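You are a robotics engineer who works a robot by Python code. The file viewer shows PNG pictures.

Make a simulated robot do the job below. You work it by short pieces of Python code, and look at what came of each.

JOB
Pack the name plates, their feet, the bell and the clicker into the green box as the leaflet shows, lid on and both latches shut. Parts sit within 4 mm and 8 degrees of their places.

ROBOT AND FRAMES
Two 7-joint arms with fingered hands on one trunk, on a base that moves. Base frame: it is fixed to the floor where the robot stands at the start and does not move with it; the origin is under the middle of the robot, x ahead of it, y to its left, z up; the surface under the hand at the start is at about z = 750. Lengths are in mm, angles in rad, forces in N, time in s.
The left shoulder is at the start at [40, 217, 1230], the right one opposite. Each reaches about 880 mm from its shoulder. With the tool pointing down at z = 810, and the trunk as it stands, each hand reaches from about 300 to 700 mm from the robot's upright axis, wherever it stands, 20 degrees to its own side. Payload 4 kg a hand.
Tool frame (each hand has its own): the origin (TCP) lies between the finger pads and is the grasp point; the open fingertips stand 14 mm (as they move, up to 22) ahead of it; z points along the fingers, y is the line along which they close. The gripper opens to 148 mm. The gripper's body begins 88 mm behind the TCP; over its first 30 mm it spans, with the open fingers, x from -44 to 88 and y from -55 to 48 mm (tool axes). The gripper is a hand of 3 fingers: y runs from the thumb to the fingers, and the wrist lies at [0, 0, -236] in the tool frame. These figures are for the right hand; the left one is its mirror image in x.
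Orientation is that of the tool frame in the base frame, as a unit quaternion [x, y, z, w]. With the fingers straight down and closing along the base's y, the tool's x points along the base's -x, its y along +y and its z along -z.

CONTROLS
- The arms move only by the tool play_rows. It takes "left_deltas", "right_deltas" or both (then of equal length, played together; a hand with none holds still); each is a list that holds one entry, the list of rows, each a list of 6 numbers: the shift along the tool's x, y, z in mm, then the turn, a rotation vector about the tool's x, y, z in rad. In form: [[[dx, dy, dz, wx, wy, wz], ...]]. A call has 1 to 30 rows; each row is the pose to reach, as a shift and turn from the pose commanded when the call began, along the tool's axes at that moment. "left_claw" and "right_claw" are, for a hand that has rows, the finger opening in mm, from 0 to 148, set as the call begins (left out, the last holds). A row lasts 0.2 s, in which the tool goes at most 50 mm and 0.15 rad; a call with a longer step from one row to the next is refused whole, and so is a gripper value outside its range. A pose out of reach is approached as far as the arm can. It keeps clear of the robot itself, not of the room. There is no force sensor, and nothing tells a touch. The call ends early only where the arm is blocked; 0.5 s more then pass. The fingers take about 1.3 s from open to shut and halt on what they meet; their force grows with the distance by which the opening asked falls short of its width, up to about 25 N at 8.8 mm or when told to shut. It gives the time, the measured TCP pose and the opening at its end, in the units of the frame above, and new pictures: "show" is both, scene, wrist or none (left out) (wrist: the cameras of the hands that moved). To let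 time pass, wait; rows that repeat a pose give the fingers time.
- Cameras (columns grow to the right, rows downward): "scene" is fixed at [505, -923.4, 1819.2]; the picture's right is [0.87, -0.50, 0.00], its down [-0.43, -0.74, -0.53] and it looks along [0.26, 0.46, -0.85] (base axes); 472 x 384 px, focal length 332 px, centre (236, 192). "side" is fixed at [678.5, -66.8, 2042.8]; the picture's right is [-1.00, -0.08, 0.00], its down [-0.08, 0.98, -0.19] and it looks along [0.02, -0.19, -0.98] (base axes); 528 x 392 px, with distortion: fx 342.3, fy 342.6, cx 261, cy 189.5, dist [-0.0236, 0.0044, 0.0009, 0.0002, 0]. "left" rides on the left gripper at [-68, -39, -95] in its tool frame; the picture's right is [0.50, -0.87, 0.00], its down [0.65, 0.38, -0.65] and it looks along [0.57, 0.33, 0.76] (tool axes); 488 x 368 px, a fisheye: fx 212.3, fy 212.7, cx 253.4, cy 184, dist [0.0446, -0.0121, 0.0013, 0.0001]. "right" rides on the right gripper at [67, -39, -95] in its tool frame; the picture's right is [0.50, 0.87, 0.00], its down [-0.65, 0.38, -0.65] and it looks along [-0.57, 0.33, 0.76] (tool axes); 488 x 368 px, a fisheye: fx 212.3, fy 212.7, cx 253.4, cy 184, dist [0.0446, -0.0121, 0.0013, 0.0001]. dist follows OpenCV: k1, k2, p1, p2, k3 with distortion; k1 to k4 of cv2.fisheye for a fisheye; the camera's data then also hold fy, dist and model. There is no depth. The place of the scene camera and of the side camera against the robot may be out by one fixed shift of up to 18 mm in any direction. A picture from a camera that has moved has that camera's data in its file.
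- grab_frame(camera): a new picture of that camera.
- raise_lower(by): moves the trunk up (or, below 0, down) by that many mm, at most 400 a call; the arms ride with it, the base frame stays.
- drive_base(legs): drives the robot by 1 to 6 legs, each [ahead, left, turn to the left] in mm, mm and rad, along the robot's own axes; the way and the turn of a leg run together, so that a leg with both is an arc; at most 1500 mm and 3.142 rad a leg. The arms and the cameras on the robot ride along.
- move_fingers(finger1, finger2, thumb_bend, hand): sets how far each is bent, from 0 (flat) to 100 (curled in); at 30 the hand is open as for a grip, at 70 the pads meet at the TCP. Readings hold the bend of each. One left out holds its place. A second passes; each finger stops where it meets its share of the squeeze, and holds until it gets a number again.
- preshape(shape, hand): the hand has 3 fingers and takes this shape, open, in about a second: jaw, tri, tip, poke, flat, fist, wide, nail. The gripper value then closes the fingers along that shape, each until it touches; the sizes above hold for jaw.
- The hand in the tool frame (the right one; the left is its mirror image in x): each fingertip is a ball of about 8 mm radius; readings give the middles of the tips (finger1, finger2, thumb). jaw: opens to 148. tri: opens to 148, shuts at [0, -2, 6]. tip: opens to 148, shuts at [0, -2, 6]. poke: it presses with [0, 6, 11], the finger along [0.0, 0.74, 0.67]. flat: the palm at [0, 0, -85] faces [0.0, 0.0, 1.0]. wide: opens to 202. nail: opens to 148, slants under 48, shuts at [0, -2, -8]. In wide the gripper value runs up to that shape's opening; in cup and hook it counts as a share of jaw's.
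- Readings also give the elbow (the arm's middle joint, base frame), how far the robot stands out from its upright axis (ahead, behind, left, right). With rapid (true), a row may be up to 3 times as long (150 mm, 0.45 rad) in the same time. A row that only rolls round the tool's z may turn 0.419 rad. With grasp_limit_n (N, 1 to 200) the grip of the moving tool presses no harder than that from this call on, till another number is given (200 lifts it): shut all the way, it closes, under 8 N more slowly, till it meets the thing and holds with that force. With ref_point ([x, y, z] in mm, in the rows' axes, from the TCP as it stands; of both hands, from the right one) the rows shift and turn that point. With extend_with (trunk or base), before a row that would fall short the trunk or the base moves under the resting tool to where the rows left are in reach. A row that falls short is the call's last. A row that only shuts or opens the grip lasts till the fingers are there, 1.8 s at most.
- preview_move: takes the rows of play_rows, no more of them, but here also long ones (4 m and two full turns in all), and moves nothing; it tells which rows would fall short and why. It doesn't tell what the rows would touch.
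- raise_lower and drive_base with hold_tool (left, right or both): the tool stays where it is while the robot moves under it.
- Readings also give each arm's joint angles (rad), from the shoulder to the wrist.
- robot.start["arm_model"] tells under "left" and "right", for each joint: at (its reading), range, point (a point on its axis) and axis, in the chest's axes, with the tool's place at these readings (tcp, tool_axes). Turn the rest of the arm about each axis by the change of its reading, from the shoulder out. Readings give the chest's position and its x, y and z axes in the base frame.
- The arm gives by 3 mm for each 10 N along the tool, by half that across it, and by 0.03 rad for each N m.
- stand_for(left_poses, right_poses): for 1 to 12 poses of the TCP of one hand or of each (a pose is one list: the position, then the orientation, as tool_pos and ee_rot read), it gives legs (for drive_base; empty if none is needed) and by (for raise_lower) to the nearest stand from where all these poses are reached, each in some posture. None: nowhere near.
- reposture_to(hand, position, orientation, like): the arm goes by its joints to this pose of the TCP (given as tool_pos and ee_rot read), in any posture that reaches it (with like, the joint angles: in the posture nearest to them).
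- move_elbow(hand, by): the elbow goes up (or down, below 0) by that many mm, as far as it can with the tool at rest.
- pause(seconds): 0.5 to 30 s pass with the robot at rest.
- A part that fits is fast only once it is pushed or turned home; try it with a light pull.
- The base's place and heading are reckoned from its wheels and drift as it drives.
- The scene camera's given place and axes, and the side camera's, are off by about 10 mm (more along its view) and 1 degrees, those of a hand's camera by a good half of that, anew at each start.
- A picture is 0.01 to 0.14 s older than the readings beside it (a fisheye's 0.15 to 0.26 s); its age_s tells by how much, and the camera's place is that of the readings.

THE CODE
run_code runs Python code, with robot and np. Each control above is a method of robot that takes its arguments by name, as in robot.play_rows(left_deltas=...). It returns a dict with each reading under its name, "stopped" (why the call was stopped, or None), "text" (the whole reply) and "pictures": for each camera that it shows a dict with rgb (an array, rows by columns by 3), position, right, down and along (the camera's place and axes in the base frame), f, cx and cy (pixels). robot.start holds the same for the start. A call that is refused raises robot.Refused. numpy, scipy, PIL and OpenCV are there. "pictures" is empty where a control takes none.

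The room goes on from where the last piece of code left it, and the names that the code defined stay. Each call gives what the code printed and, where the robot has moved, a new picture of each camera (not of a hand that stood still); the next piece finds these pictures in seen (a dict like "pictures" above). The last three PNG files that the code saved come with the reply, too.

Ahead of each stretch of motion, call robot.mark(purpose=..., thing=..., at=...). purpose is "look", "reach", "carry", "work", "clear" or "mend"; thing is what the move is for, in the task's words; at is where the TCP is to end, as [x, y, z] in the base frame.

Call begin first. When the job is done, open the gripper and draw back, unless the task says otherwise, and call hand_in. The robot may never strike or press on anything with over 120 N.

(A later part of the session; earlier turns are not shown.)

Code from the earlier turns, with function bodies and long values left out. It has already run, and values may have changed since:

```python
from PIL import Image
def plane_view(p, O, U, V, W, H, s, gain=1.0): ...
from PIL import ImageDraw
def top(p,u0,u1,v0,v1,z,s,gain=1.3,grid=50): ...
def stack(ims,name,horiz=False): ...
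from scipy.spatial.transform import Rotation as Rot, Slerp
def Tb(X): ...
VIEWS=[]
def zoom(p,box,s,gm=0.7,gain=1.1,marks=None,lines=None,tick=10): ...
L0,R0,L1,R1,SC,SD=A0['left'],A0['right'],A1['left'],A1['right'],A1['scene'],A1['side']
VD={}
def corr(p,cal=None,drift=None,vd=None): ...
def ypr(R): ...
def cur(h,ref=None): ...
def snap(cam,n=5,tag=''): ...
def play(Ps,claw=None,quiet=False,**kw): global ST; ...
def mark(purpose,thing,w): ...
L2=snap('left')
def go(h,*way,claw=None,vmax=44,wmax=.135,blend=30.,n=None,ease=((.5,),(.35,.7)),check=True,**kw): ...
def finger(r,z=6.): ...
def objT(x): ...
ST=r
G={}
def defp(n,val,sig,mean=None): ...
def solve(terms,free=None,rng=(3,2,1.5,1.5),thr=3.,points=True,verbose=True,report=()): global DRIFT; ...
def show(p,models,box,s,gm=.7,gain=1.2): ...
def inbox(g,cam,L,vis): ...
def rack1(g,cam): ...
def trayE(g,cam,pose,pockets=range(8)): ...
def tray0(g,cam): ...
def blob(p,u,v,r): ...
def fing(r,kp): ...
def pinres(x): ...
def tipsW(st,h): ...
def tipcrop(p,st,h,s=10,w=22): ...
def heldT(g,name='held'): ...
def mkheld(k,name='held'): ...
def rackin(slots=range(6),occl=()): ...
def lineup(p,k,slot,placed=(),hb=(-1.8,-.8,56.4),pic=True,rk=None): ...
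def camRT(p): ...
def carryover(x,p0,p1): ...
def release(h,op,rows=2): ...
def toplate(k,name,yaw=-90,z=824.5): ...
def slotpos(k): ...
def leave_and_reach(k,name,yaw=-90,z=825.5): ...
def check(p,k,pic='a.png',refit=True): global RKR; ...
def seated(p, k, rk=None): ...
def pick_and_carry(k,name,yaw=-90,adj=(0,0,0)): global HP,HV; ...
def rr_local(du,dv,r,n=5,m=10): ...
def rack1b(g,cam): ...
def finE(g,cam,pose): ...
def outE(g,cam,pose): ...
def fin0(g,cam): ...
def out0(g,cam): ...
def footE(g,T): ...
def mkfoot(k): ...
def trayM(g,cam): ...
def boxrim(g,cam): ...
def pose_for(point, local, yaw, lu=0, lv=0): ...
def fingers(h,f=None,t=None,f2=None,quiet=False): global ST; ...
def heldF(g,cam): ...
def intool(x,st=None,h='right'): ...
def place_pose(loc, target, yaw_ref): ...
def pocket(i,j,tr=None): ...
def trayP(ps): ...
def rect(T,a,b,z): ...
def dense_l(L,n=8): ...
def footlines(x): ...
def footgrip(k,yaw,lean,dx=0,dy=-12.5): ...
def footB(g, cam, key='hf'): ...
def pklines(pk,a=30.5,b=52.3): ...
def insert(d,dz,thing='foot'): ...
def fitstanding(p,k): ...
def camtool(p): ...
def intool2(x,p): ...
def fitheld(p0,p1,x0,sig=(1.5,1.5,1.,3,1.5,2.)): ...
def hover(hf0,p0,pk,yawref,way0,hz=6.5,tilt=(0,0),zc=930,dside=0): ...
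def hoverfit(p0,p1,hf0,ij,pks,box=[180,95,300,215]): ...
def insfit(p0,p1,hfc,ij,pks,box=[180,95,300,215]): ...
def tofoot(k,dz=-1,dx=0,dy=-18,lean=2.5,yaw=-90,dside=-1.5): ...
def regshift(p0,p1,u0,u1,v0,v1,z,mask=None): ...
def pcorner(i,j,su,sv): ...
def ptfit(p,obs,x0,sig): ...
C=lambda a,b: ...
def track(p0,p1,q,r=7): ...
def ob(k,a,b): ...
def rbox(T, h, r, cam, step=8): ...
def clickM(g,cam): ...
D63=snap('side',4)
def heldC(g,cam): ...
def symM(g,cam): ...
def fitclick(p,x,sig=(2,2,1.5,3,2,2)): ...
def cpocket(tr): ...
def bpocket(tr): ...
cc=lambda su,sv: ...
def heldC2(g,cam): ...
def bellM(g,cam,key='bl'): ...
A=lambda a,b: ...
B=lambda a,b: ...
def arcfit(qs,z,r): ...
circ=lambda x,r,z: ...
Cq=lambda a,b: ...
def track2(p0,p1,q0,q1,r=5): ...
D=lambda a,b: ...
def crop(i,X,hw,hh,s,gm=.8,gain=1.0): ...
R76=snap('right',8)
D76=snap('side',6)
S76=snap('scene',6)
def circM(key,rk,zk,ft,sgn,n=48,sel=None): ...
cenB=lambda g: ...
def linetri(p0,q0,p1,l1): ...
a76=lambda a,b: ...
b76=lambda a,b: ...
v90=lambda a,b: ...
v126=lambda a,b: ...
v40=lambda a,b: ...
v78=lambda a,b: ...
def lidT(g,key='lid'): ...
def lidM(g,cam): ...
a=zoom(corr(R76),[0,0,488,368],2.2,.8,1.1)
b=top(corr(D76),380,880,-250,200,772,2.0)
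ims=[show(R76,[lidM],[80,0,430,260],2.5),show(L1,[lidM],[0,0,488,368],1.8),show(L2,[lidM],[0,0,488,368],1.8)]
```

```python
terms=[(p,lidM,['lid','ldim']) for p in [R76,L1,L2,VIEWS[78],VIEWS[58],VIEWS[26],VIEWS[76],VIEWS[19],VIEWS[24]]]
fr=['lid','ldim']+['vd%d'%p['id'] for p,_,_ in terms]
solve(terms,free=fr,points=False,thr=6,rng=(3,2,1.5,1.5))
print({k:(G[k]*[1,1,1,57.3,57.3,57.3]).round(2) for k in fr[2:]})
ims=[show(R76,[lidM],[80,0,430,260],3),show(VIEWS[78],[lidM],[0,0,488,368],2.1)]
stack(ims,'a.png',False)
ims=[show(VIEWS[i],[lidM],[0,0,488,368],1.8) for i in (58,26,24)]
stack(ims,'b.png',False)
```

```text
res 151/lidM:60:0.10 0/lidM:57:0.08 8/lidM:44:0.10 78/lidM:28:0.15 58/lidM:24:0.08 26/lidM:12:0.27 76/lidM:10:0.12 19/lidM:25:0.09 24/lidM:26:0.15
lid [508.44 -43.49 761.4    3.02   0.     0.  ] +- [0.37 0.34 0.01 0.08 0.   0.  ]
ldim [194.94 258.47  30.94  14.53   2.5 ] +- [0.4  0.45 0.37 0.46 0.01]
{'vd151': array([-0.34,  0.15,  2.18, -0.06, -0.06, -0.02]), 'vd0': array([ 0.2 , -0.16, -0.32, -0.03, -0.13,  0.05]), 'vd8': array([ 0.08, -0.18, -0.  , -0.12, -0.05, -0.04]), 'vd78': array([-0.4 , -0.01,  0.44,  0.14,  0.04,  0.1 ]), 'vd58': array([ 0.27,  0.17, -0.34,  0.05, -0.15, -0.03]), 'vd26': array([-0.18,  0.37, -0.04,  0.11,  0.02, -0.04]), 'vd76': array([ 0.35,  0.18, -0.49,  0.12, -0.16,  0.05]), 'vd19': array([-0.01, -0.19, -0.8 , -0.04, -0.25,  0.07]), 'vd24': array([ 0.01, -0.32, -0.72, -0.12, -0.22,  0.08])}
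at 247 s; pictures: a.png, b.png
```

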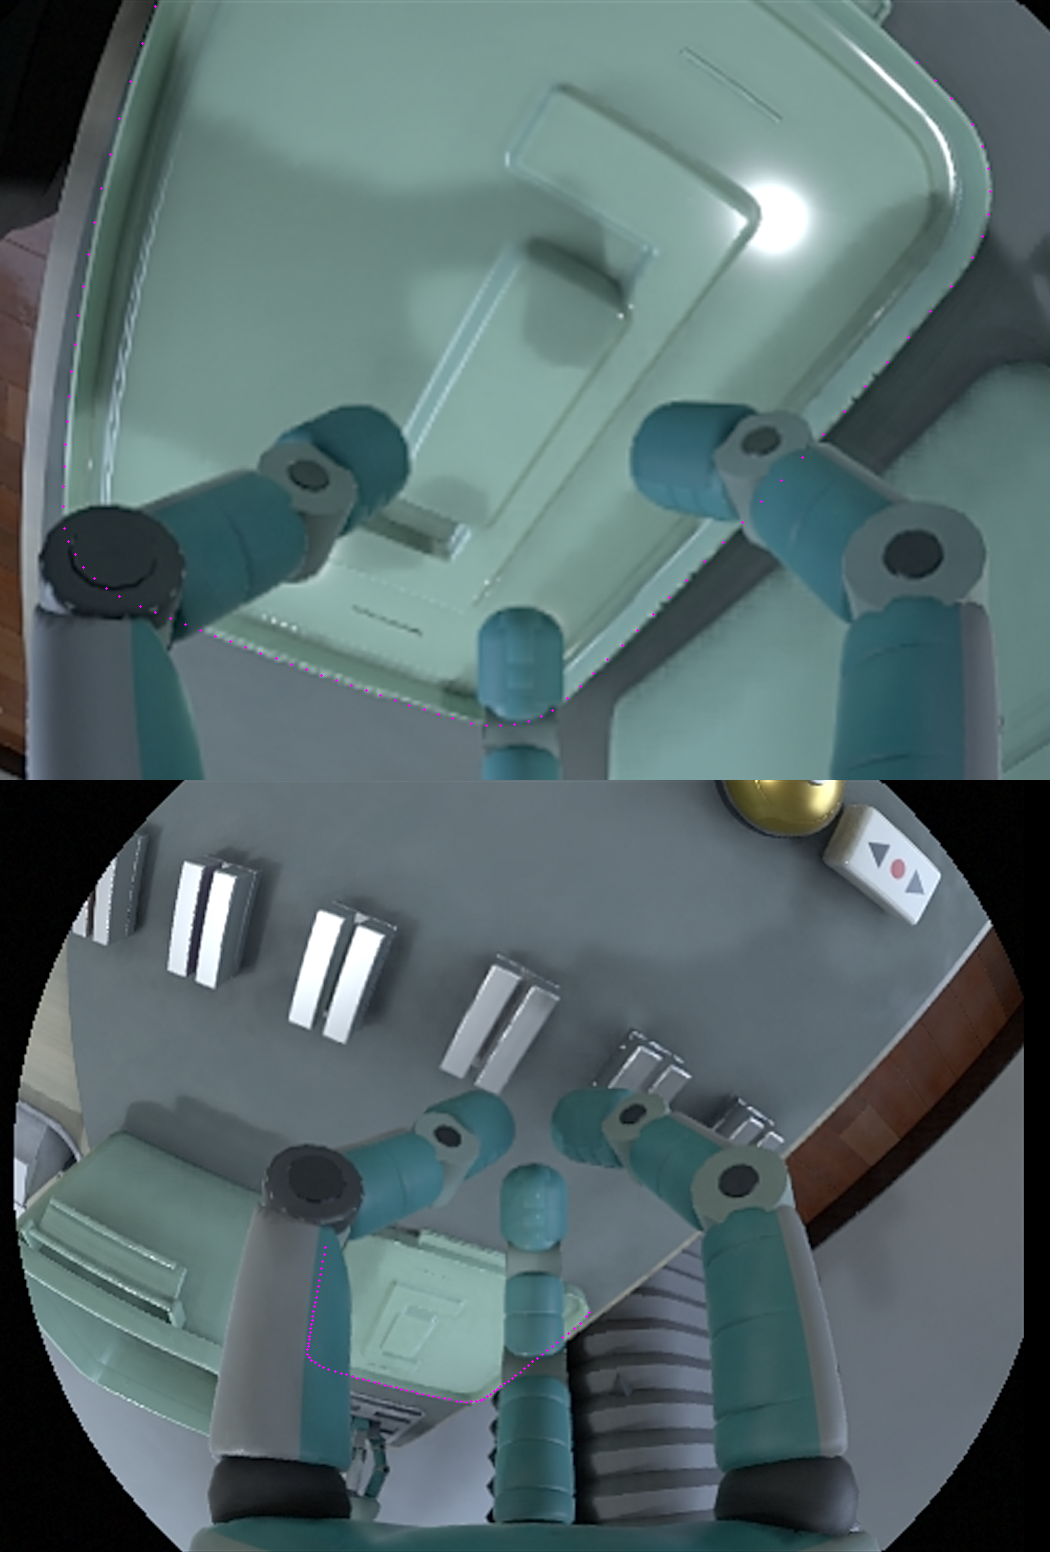

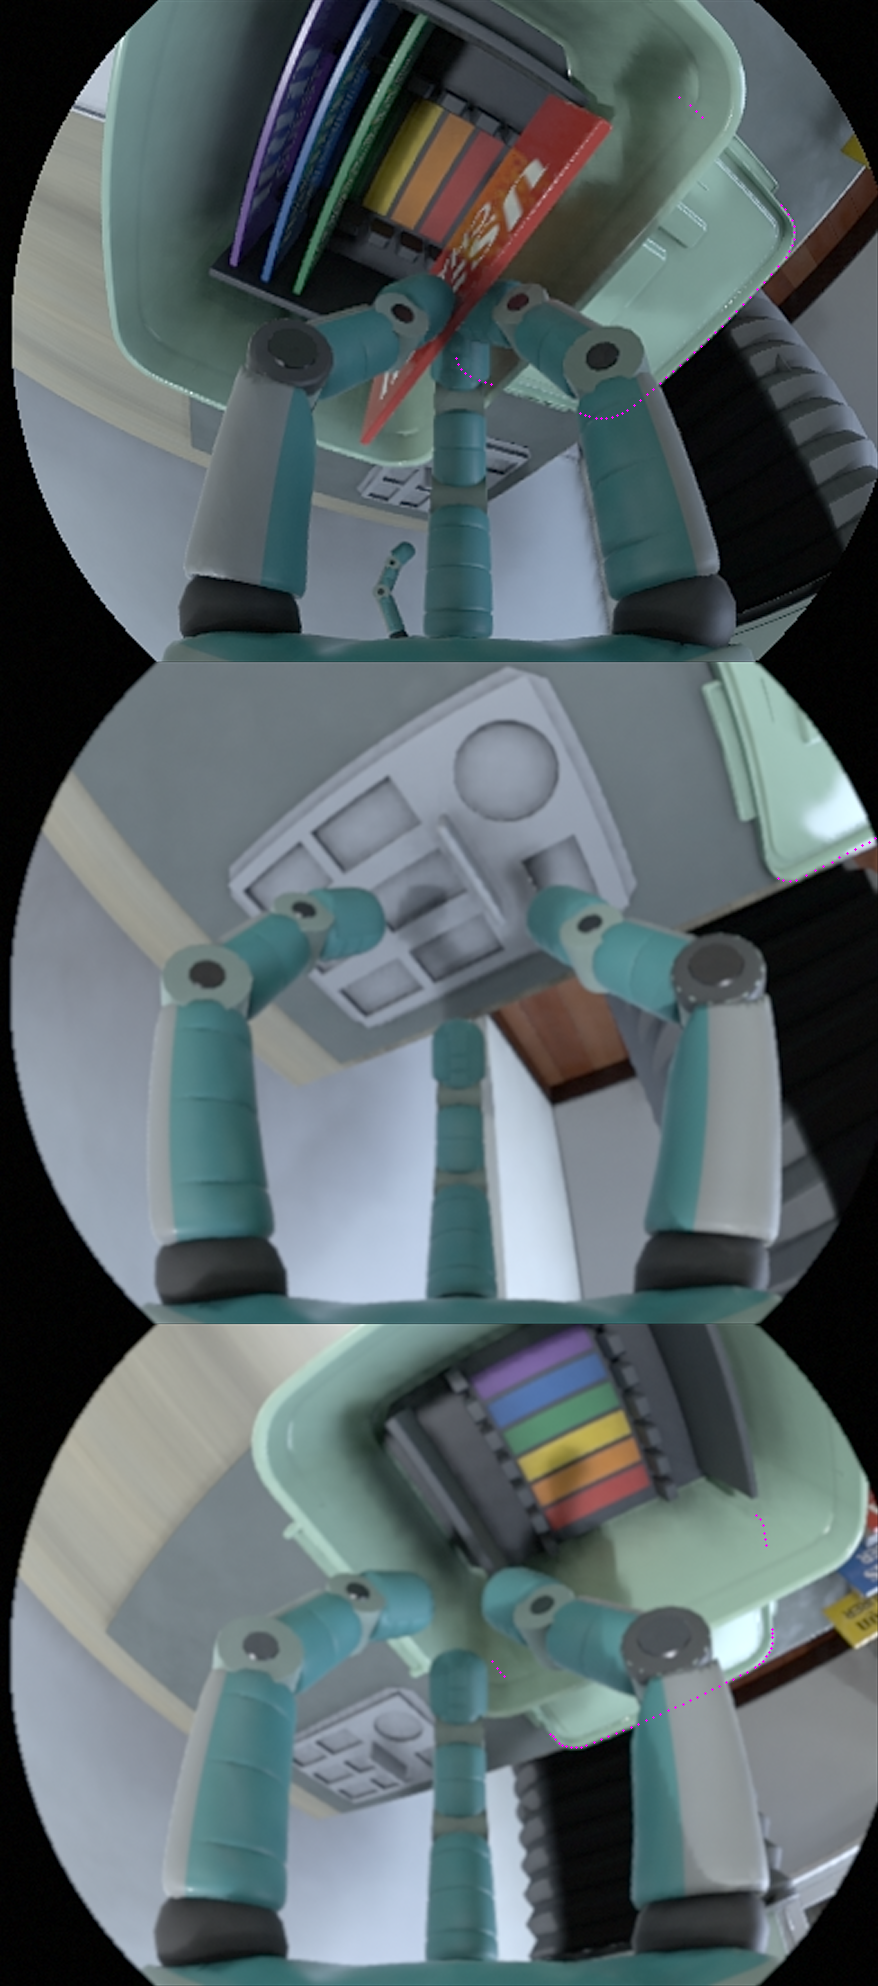

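```python
for k in fr[2:]: G[k]=np.zeros(6); VD[int(k[2:])]=G[k]
for h in (11,13,15):
    defp('lid',[508,-42,761.4,2.8,0,0],[10,10,.01,3,0,0]); defp('ldim',[195,256,31,h,2.5],[5,5,4,.001,.01])
    solve([(R76,lidM,['lid','ldim'])],free=['lid','ldim'],points=False,thr=6)
    solve([(p,lidM,['lid','ldim']) for p in (L1,L2)],free=['lid','ldim'],points=False,thr=6)
ims=[zoom(corr(R76),[120,190,300,260],6,.8,1.2),zoom(corr(R76),[310,0,430,110],6,.8,1.2)]
stack(ims,'a.png',False)
ims=[crop(i,(508,-170,768),60,40,8) for i in (90,97,111,133)]
stack(ims[:2],'b.png',False);stack(ims[2:],'c.png',False)
```

```text
res 151/lidM:59:0.12
lid [508.74 -43.94 761.4    3.06   0.     0.  ] +- [0.07 0.14 0.01 0.07 0.   0.  ]
ldim [196.59 260.31  30.73  11.     2.5 ] +- [0.14 0.26 0.57 0.   0.01]
res 0/lidM:56:0.09 8/lidM:44:0.19
lid [506.21 -43.16 761.4    3.07   0.     0.  ] +- [0.27 0.12 0.01 0.1  0.   0.  ]
ldim [198.53 261.28  31.87  11.     2.5 ] +- [0.61 0.3  0.71 0.   0.01]
res 151/lidM:59:0.12
lid [508.46 -42.95 761.4    3.06   0.     0.  ] +- [0.07 0.13 0.01 0.07 0.   0.  ]
ldim [193.89 256.74  30.33  13.     2.5 ] +- [0.14 0.26 0.56 0.   0.01]
res 0/lidM:56:0.09 8/lidM:44:0.19
lid [507.06 -43.08 761.4    3.06   0.     0.  ] +- [0.26 0.12 0.01 0.1  0.   0.  ]
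ldim [197.44 259.78  31.68  13.     2.5 ] +- [0.61 0.29 0.71 0.   0.01]
res 151/lidM:59:0.11
lid [508.18 -41.96 761.4    3.06   0.     0.  ] +- [0.06 0.13 0.01 0.07 0.   0.  ]
ldim [191.19 253.16  29.94  15.     2.5 ] +- [0.13 0.26 0.55 0.   0.01]
res 0/lidM:56:0.12 8/lidM:44:0.20
lid [507.9  -43.01 761.4    3.03   0.     0.  ] +- [0.26 0.12 0.01 0.1  0.   0.  ]
ldim [196.28 258.28  31.47  15.     2.5 ] +- [0.61 0.3  0.71 0.   0.01]
90 [171, 231, 291, 311] 8
97 [218, 237, 338, 317] 8
111 [-69, -156, 50, -76] 8
133 [-94, -86, 25, -6] 8
at 247 s; pictures: a.png, b.png, c.png
```

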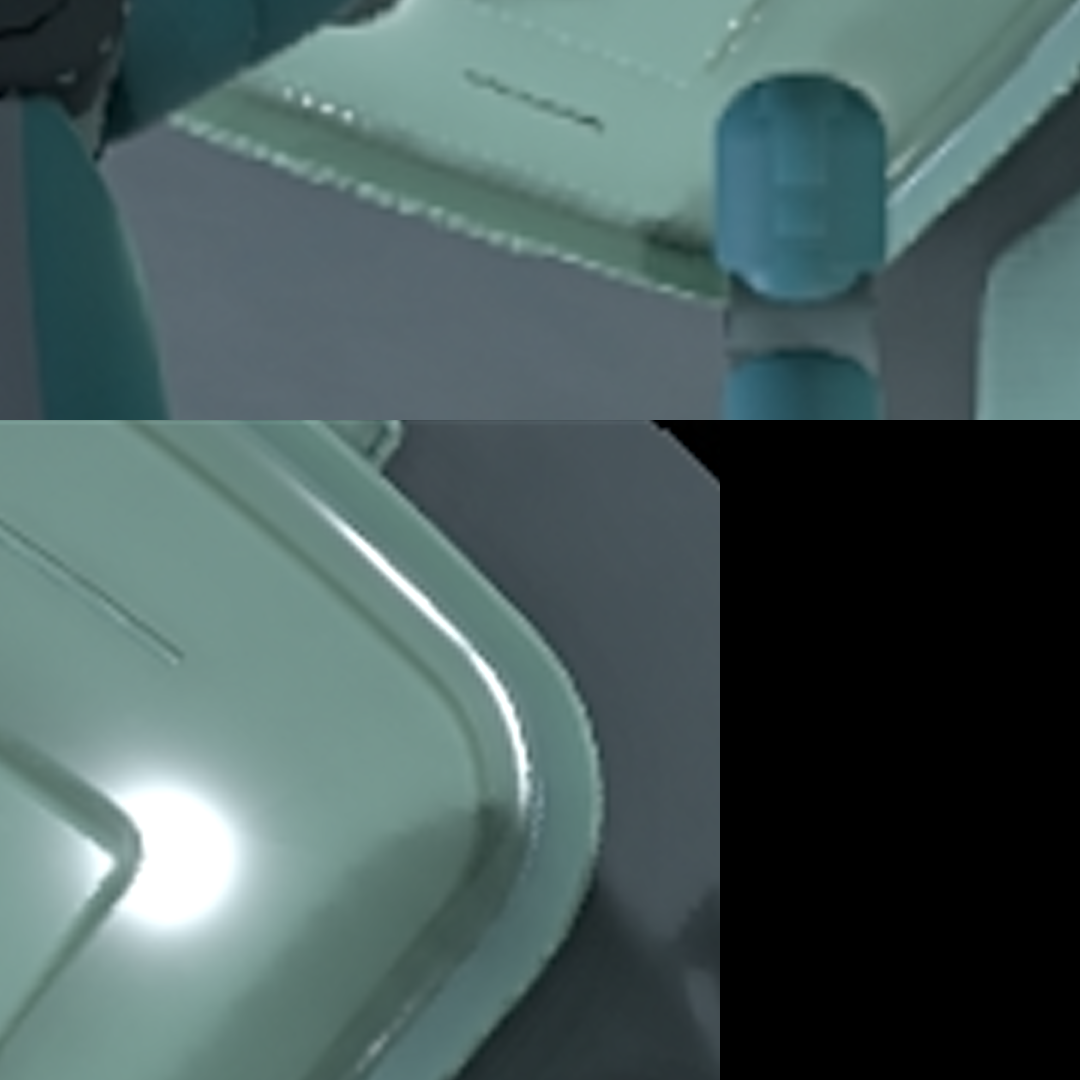

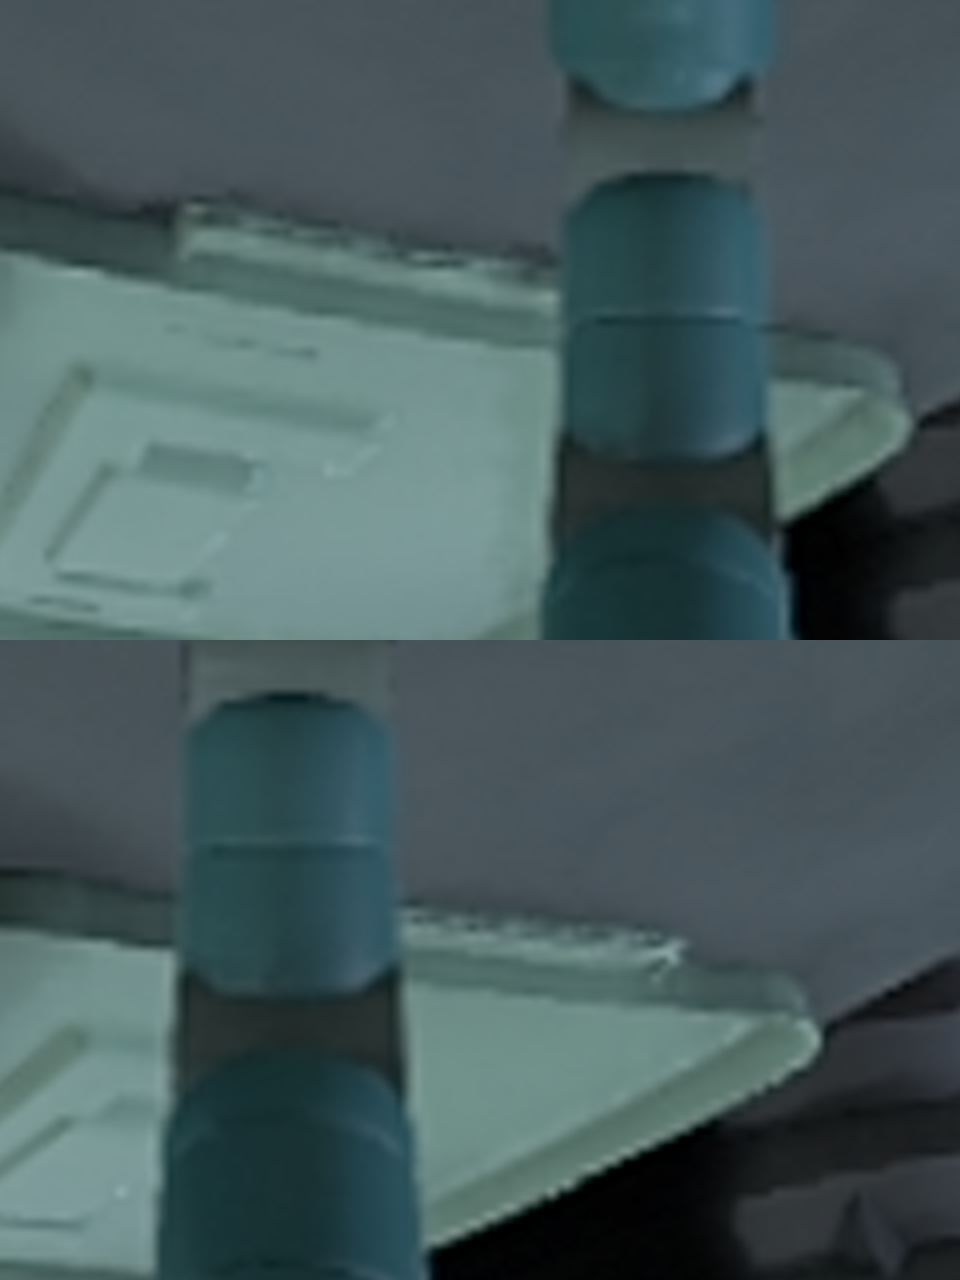

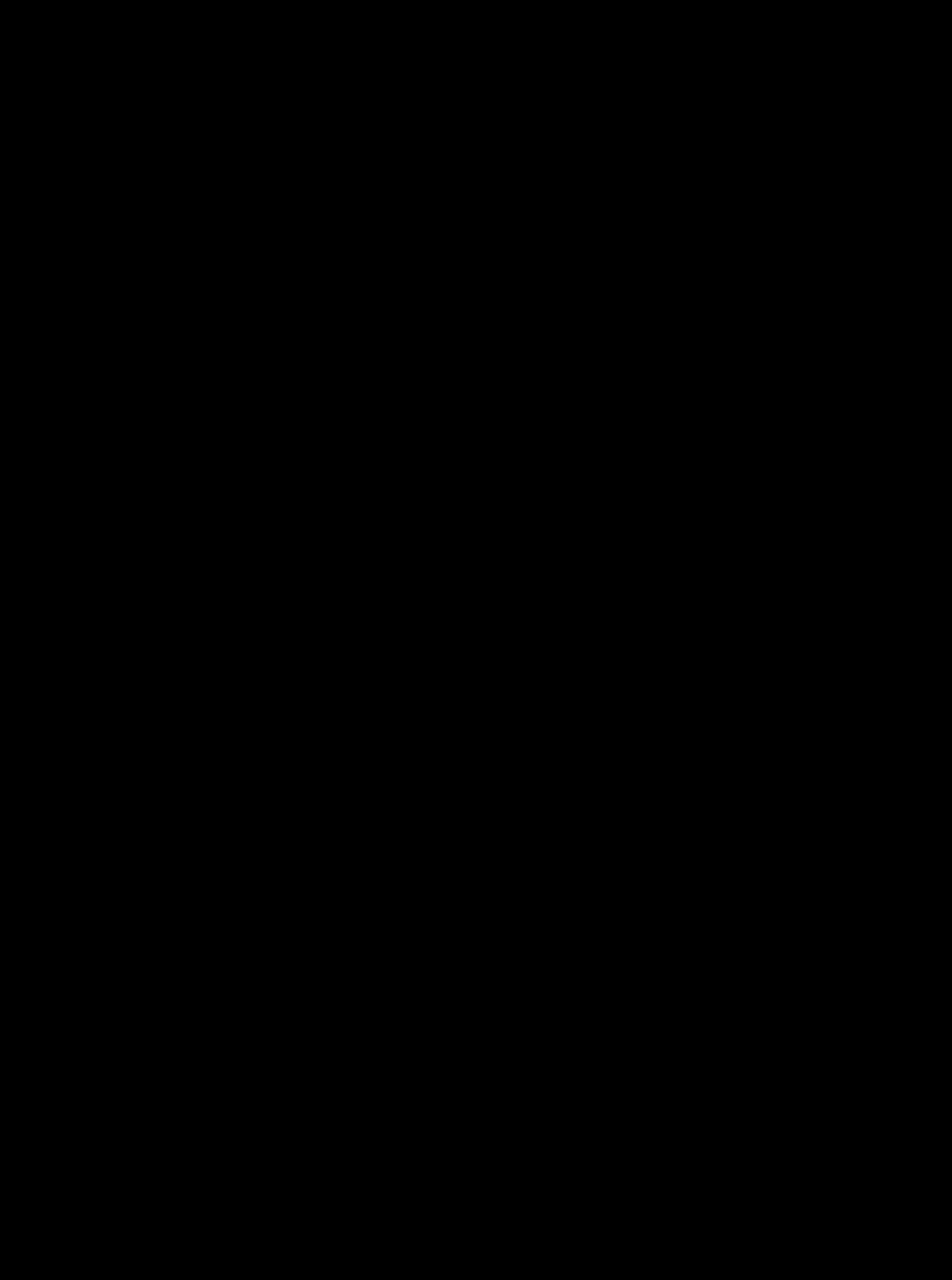

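```python
defp('lid',[508,-42.5,761.4,3.0,0,0],[10,10,.01,3,0,0]); defp('ldim',[196,258,31,13,4],[5,5,4,2,3])
terms=[(p,lidM,['lid','ldim']) for p in [R76,L1,L2,VIEWS[78],VIEWS[58],VIEWS[90],VIEWS[97],VIEWS[76],VIEWS[19],VIEWS[24]]]
fr=['lid','ldim']+['vd%d'%p['id'] for p,_,_ in terms]
solve(terms,free=fr,points=False,thr=6,rng=(3,2,1.5,1.5))
print({k:(G[k]*[1,1,1,57.3,57.3,57.3]).round(2) for k in fr[2:]})
print(robot.start['text'][:3000] if 'text' in robot.start else None)
```

```text
res 151/lidM:60:0.10 0/lidM:57:0.09 8/lidM:44:0.10 78/lidM:28:0.14 58/lidM:25:0.07 90/lidM:33:0.13 97/lidM:40:0.10 76/lidM:10:0.11 19/lidM:26:0.11 24/lidM:26:0.15
lid [508.22 -43.3  761.4    3.07   0.     0.  ] +- [0.36 0.33 0.01 0.08 0.   0.  ]
ldim [195.1  258.7   30.85  13.37   1.52] +- [0.68 0.65 0.44 0.59 1.32]
{'vd151': array([-0.47,  0.38,  1.86, -0.02, -0.03,  0.01]), 'vd0': array([ 0.22, -0.12, -0.3 , -0.01, -0.13,  0.06]), 'vd8': array([ 0.09, -0.11, -0.08, -0.1 , -0.07, -0.04]), 'vd78': array([-0.46, -0.05,  0.33,  0.07,  0.05,  0.12]), 'vd58': array([ 0.34,  0.16, -0.43,  0.05, -0.19, -0.03]), 'vd90': array([-0.35,  0.  ,  0.76,  0.27,  0.03,  0.08]), 'vd97': array([ 0.14, -0.06,  0.03,  0.07, -0.09, -0.06]), 'vd76': array([ 0.35,  0.25, -0.53,  0.14, -0.17,  0.04]), 'vd19': array([ 0.07, -0.16, -0.89, -0.02, -0.3 ,  0.07]), 'vd24': array([ 0.09, -0.29, -0.78, -0.1 , -0.26,  0.08])}
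t: 0.0
left_tool_pos: [452.5, -22.4, 1085.6]
left_ee_rot: [0.0, 1.0, 0.001, -0.001]
left_opening: 147.9
left_shape: jaw
left_bend: [30.0, 30.0, 30.0]
left_fingertips: [[-71.7, 40.3, 6.4], [70.8, 41.4, 6.1], [0.0, -81.7, 6.4]]
left_joint angles: [1.761, 0.183, -1.522, 1.67, -2.042, 2.002, -0.737]
left_elbow: [396.4, 253.7, 1298.5]
right_tool_pos: [310.7, -416.9, 1091.7]
right_ee_rot: [0.0, 1.0, 0.001, -0.001]
right_opening: 148.0
right_shape: jaw
right_bend: [30.0, 30.0, 30.0]
right_fingertips: [[70.9, 41.4, 6.1], [-71.0, 40.7, 5.6], [-0.5, -81.8, 6.4]]
right_joint angles: [0.028, 2.044, -0.031, 2.225, -1.635, 1.532, 1.707]
right_elbow: [64.0, -543.0, 1396.7]
trunk travel left (down, up): [-400.0, 106.0]
robot x, y, heading: [-2.4, -0.7, 0.005]
stands out: [547.0, 276.0, 306.0, 625.0]
chest position: [4.1, -2.8, 1228.5]
chest axes: [[1.0, 0.0, -0.0037], [0.0, 1.0, 0.0019], [0.0037, -0.0019, 1.0]]
at 247 s; pictures: none, as the robot has not moved
```

```python
G['vd151']=np.zeros(6);VD[151]=G['vd151']
for k in fr[2:]: G[k]=np.zeros(6); VD[int(k[2:])]=G[k]
defp('lid',[508.46,-42.95,761.4,3.06,0,0],[10,10,.01,3,0,0]); defp('ldim',[193.9,256.7,30.4,13,2.5],[0,0,0,0,0])
LID0=G['lid'].copy()
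for r in (23,33,38,44): print(r,finger(r)[1], finger(r)[1][0]-1.7*finger(r)[1][1])
t=Tb(objT(LID0)([33,0,0]));print(t)
w=[t[0]-.5,t[1]-.5,783,-86.9]
mark('reach','lid',[t[0],t[1],777])
go('right',[w[0]-2,w[1],806,-86.9],w,claw=73,vmax=12,blend=10)
R77=snap('right');print(ST['right_fingertips'],ST['right_bend'])
zoom(corr(R77),[100,0,420,260],3.4,.8,1.2).save('a.png')
```

```text
23 [15.25498166 35.51912706] -45.12753435156708
33 [22.25822372 37.43541405] -41.38198016808421
38 [25.34852619 37.73410813] -38.79945763642719
44 [28.68095874 37.52946105] -35.11912504350549
[541.41294798 -41.18840424 761.4       ]
right at [540.2 -42.1 782.9 -87.    0.1  -0.1] cmd-err [-0.7 -0.4 -0.1 -0.1  0.1 -0.1] open 72.8 bend [50.0, 51.0, 50.0] 
   tips [[38.9, 21.7, 6.1], [-38.6, 22.2, 5.9], [0.1, -44.3, 5.9]] q [ 1.68  0.42 -1.96  2.08  1.91 -1.45  2.01] elbow [ 524. -305. 1117.]
t 247.9 stopped None chest z 1091.6
[[38.9, 21.7, 6.1], [-38.6, 22.2, 5.9], [0.1, -44.3, 5.9]] [50.0, 51.0, 50.0]
at 248 s; pictures: scene, right, side, a.png
```

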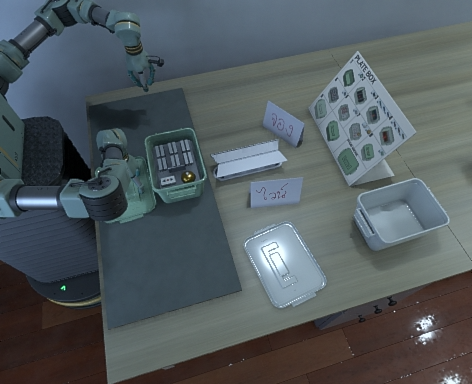

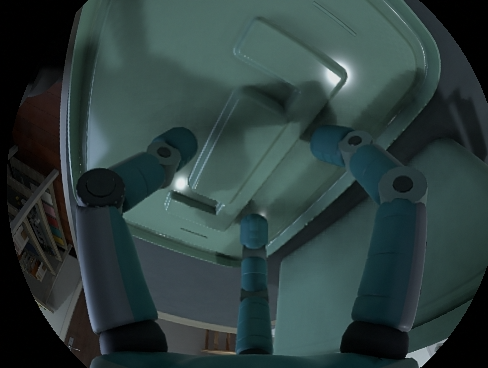

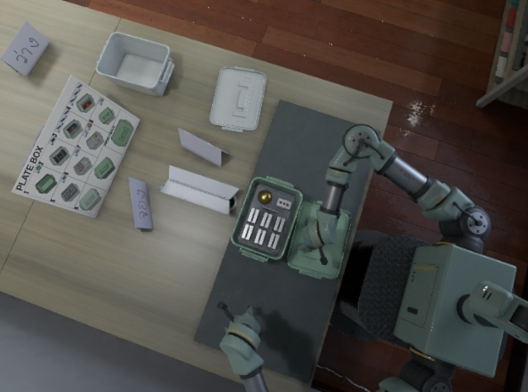

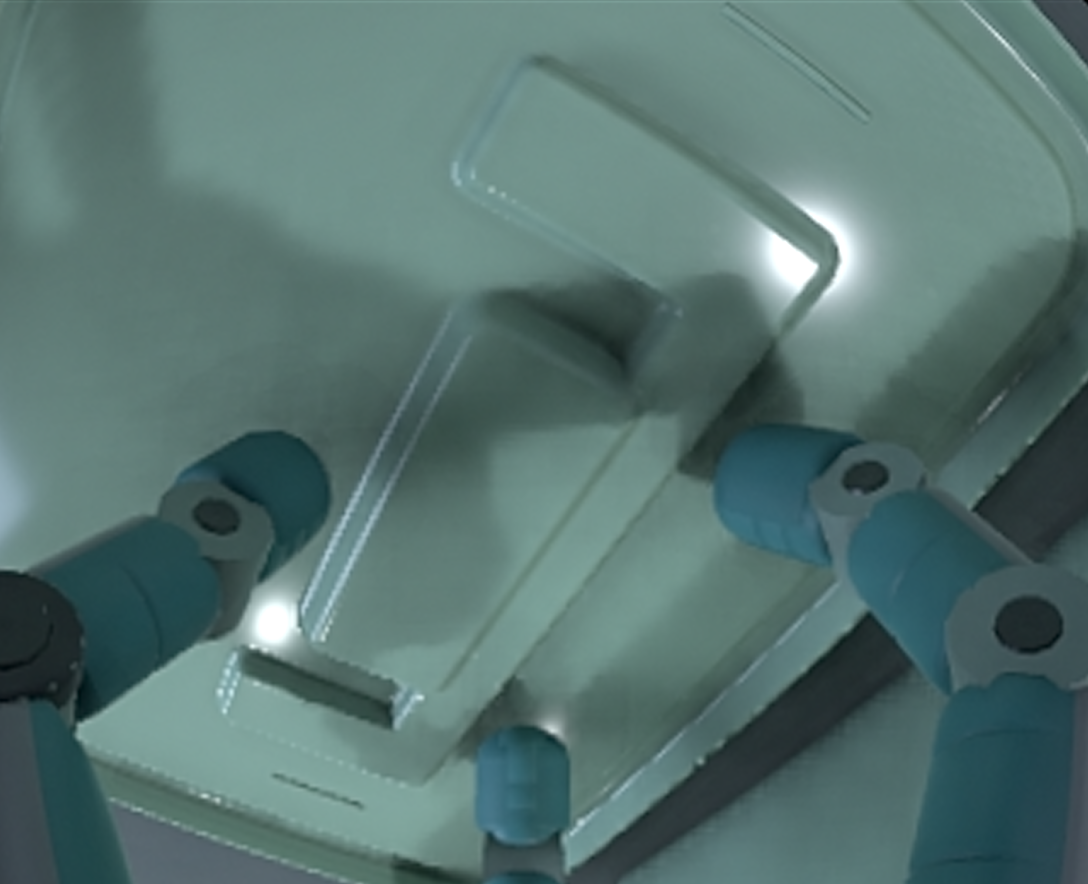

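```python
def lidfit(p,x0,sig=(10,10,10,3,2,2),rng=(3,2,1.5,1.5),verbose=True):
    defp('lid',x0,sig);solve([(p,lidM,['lid'])],free=['lid'],points=False,thr=6,rng=rng,verbose=verbose);return G['lid'].copy()
x76=lidfit(R76,LID0);x77=lidfit(R77,LID0);x77f=lidfit(R77,LID0,(10,10,10,3,0,0))
def inobj(x,X):
    T=objT(x);o=T(np.zeros(3));Ro=(T(np.eye(3))-o);return (np.array(X)-o)@Ro.T
def tips_world(p,h='right'):
    # tips via the picture's own camera pose (uncorrected mount = rigid with the tool)
    st=p['st'];R=Rot.from_quat(st[h+'_ee_rot']).as_matrix();return np.array(st[h+'_tool_pos'])+np.array(st[h+'_fingertips'])@R.T
print(inobj(x77f,tips_world(R77)).round(1))
def lidtop(p,x,z,box=(-30,80,-90,90),s=6,gain=1.5):
    T=objT(x);o=T(np.zeros(3));Ro=T(np.eye(3))-o
    im=Image.fromarray(plane_view(corr(p),T([box[1],box[3],z]),-Ro[1],-Ro[0],box[3]-box[2],box[1]-box[0],s,gain));d=ImageDraw.Draw(im)
    for a in range(int(np.ceil(box[0]/10)*10),box[1],10):
        d.text((0,(box[1]-a)*s),'%g'%a,fill=(255,255,0))
        for b in range(int(np.ceil(box[2]/10)*10),box[3],10):
            X,Y=(box[3]-b)*s,(box[1]-a)*s;d.point([X,Y],fill=(255,0,0));d.point([X+1,Y],fill=(255,0,0));d.point([X,Y+1],fill=(255,0,0))
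    for b in range(int(np.ceil(box[2]/10)*10),box[3],10): d.text(((box[3]-b)*s,0),'%g'%b,fill=(255,255,0))
    return im
stack([lidtop(R76,LID0,7.6,(-20,60,-95,105)),lidtop(R77,x77f,7.6,(-20,60,-95,105))],'a.png',False)
```

```text
res 151/lidM:59:0.10
lid [509.14 -42.54 761.61   3.    -0.13   0.77] +- [0.24 0.21 0.12 0.07 0.09 0.26]
res 154/lidM:58:0.17
lid [509.84 -43.11 761.62   2.91   0.19   0.12] +- [0.27 0.24 0.08 0.08 0.08 0.2 ]
res 154/lidM:58:0.20
lid [509.74 -42.66 761.5    2.78   0.     0.  ] +- [0.07 0.11 0.06 0.07 0.   0.  ]
[[ 52.1  38.1  15.3]
 [ 52.8 -39.4  15.6]
 [-13.8  -0.9  15.4]]
at 248 s; pictures: a.png
```

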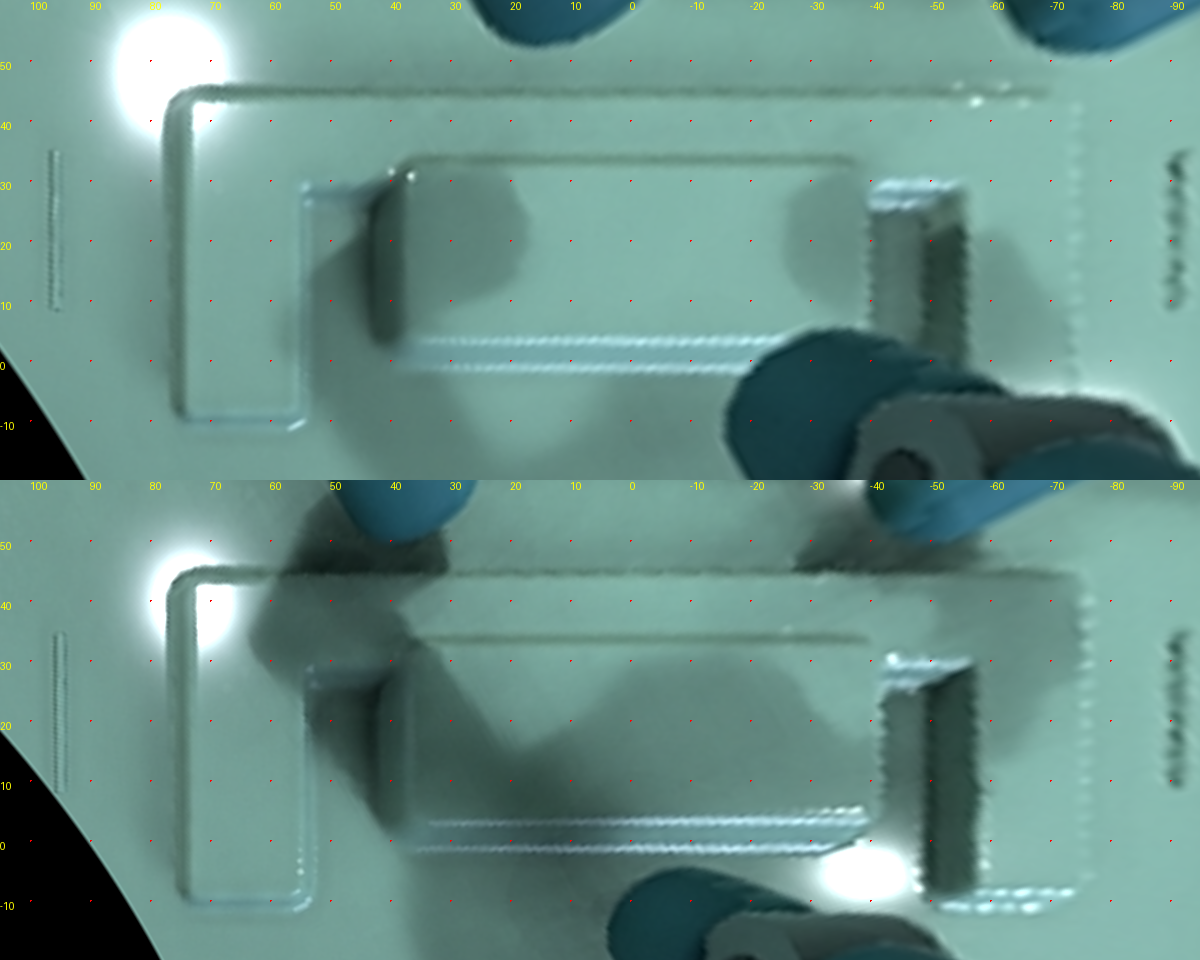

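```python
def tipsC(p):
    pp,R=camtool(p);return pp+np.array(p['st']['right_fingertips'])@R.T
print(inobj(x77f,tipsC(R77)).round(1))
c=cur('right');print(c)
go('right',[c[0]+2,c[1]+.3,781,-87],[c[0]+2,c[1]+.3,776.8,-87],vmax=4,blend=2)
R78=snap('right');x78=lidfit(R78,x77f,(10,10,10,3,0,0))
print(inobj(x78,tipsC(R78)).round(1),inobj(x78,tips_world(R78)).round(1))
zoom(corr(R78),[100,0,420,260],3.4,.8,1.2).save('a.png')
```

```text
[[ 52.8  39.2  15.9]
 [ 53.6 -38.3  16.2]
 [-13.    0.2  16.1]]
[540.91294798 -41.68840424 783.         -86.9          0.           0.        ]
right at [541.5 -41.4 782.4 -87.   -0.5   0.1] cmd-err [-1.4 -0.   5.6  0.  -0.5  0.1] open 73.7 bend [50.0, 51.0, 50.0] 
   tips [[38.9, 21.7, 6.1], [-38.6, 22.2, 5.9], [-0.5, -44.6, 5.7]] q [ 1.67  0.42 -1.96  2.06  1.92 -1.45  1.99] elbow [ 529. -302. 1117.]
t 248.8 stopped None chest z 1091.3
res 155/lidM:57:0.22
lid [509.02 -43.2  763.22   2.8    0.     0.  ] +- [0.07 0.11 0.06 0.07 0.   0.  ]
[[ 55.1  39.8  11.9]
 [ 55.9 -37.7  11.9]
 [-11.    0.1  12.8]] [[ 54.   39.2  13. ]
 [ 54.8 -38.3  13. ]
 [-12.1  -0.5  13.9]]
at 249 s; pictures: scene, side, a.png
```

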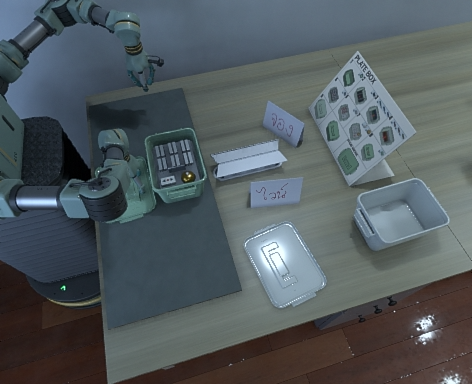

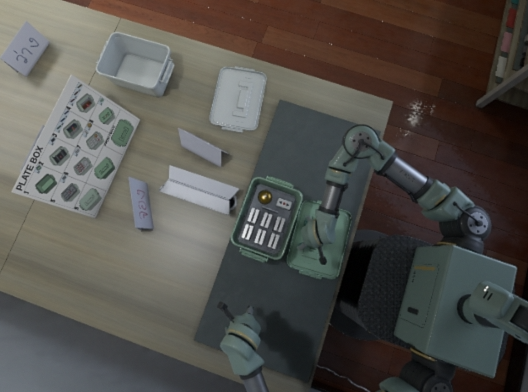

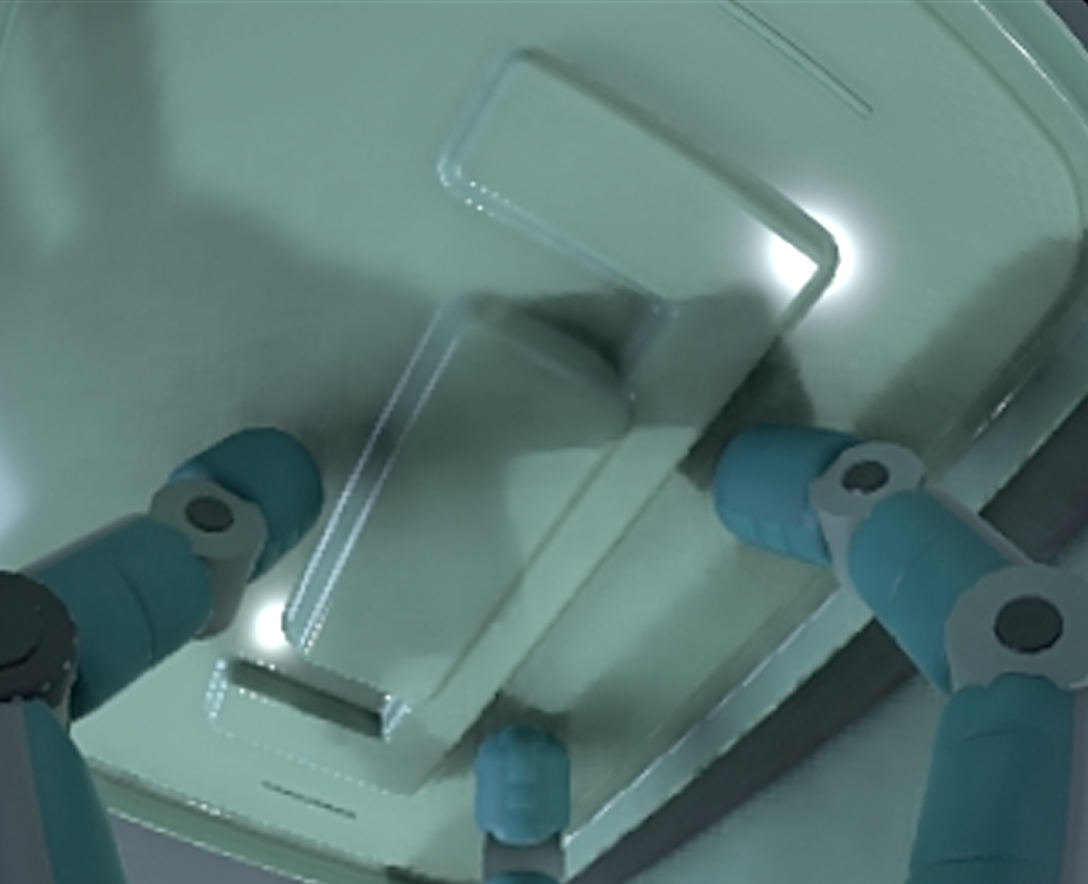

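```python
MNT={}
for h in('left','right'):
    Rs=[];ts=[]
    for p in VIEWS:
        if p['cam']==h and 'st' in p and h+'_tool_pos' in p['st'] and np.linalg.norm(p['position'])>300:
            R=Rot.from_quat(p['st'][h+'_ee_rot']).as_matrix();Rw=np.array([p['right'],p['down'],p['along']]).T
            t=R.T@(np.array(p['position'])-p['st'][h+'_tool_pos'])
            if abs(abs(t[0])-67)<4: Rs.append(R.T@Rw);ts.append(t)
    M_=np.mean(Rs,0);u_,s_,v_=np.linalg.svd(M_);MNT[h]=(u_@v_,np.mean(ts,0));print(h,len(Rs),MNT[h][1].round(2),np.std(ts,0).round(2),np.degrees(np.std([Rot.from_matrix(MNT[h][0].T@r).as_rotvec() for r in Rs],0)).round(2))
def toolC(p):
    h=p['cam'];Rw=np.array([p['right'],p['down'],p['along']]).T;u_,s_,v_=np.linalg.svd(Rw);R=u_@v_@MNT[h][0].T
    return np.array(p['position'])-R@MNT[h][1],R
def tipsC(p):
    pp,R=toolC(p);return pp+np.array(p['st'][p['cam']+'_fingertips'])@R.T
for p in (R76,R77,R78):
    x=lidfit(p,LID0,(10,10,10,3,.3,.3),verbose=False);print(x.round(2),Tb(toolC(p)[0]).round(1),ypr(toolC(p)[1]).round(2));print(inobj(x,tipsC(p)).round(1))
d=np.abs(R78['rgb']-R77['rgb']).sum(2)
im=np.stack([R77['rgb'].mean(2),R78['rgb'].mean(2),R78['rgb'].mean(2)],-1)
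Image.fromarray(np.clip(im*1.8,0,255).astype(np.uint8)).resize((488*2+200,368*2+150),Image.BICUBIC).save('a.png')
```

```text
left 16 [-67.43 -39.47 -94.64] [0.7  0.59 0.69] [0.09 0.09 0.08]
right 95 [ 67.33 -38.96 -94.29] [0.89 0.98 0.91] [0.09 0.08 0.08]
[508.8  -42.7  761.5    3.03  -0.08   0.38] [530.6 -39.8 822. ] [-87.44   0.11  -0.19]
[[ 37.9  29.8  54.7]
 [ 37.3 -25.9  55.1]
 [-11.1   2.6  54.1]]
[509.81 -43.1  761.61   2.91   0.18   0.09] [541.  -41.2 784.3] [-86.95   0.09  -0.1 ]
[[ 52.9  39.3  16.5]
 [ 53.5 -38.2  17.1]
 [-13.1   0.3  16.7]]
[509.27 -43.57 763.37   2.93   0.17   0.24] [542.7 -41.3 782.3] [-86.86  -0.48  -0.08]
[[ 55.   39.5  12.7]
 [ 55.8 -38.   13.2]
 [-11.2  -0.1  13.5]]
at 249 s; pictures: a.png
```

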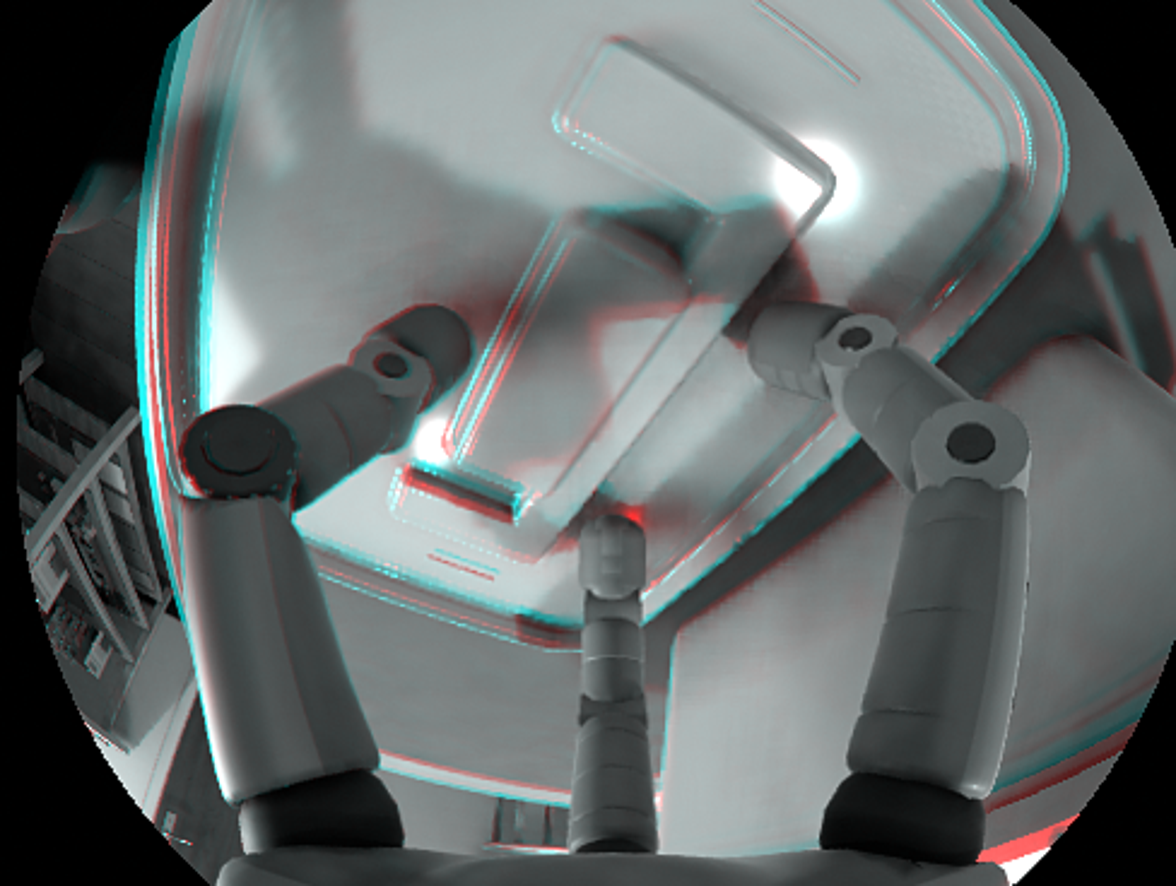

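```python
c=cur('right')
mark('mend','lid',[c[0]-4,c[1],777.5])
play({'right':np.array([[c[0]-.5,c[1],786,-87,0,0]])},quiet=True)
play({'right':np.array([[c[0]-3,c[1]-.2,786,-87,0,0],[c[0]-4,c[1]-.2,784,-87,0,0],[c[0]-4,c[1]-.2,780,-87,0,0],[c[0]-4,c[1]-.2,777,-87,0,0]])},{'right':89})
R79=snap('right');x79=lidfit(R79,x77f,(10,10,10,3,.3,.3))
print(inobj(x79,tipsC(R79)).round(1))
zoom(corr(R79),[100,0,420,260],3.4,.8,1.2).save('a.png')
```

```text
right at [540.  -40.8 780.8 -87.    0.3  -0.1] cmd-err [ 1.1  0.8  3.8 -0.   0.3 -0.1] open 88.0 bend [46.0, 46.0, 46.0] 
   tips [[45.1, 26.5, 4.9], [-45.8, 26.5, 6.6], [0.8, -52.6, 5.9]] q [ 1.68  0.42 -1.95  2.08  1.91 -1.47  2.02] elbow [ 524. -305. 1113.]
t 250.7 stopped None chest z 1085.3
res 156/lidM:56:0.15
lid [510.52 -43.7  762.28   3.     0.16  -0.09] +- [0.24 0.26 0.07 0.1  0.09 0.16]
[[ 57.3  45.9  12.4]
 [ 57.4 -45.   11.2]
 [-21.7   1.6  11.3]]
at 251 s; pictures: scene, right, side, a.png
```

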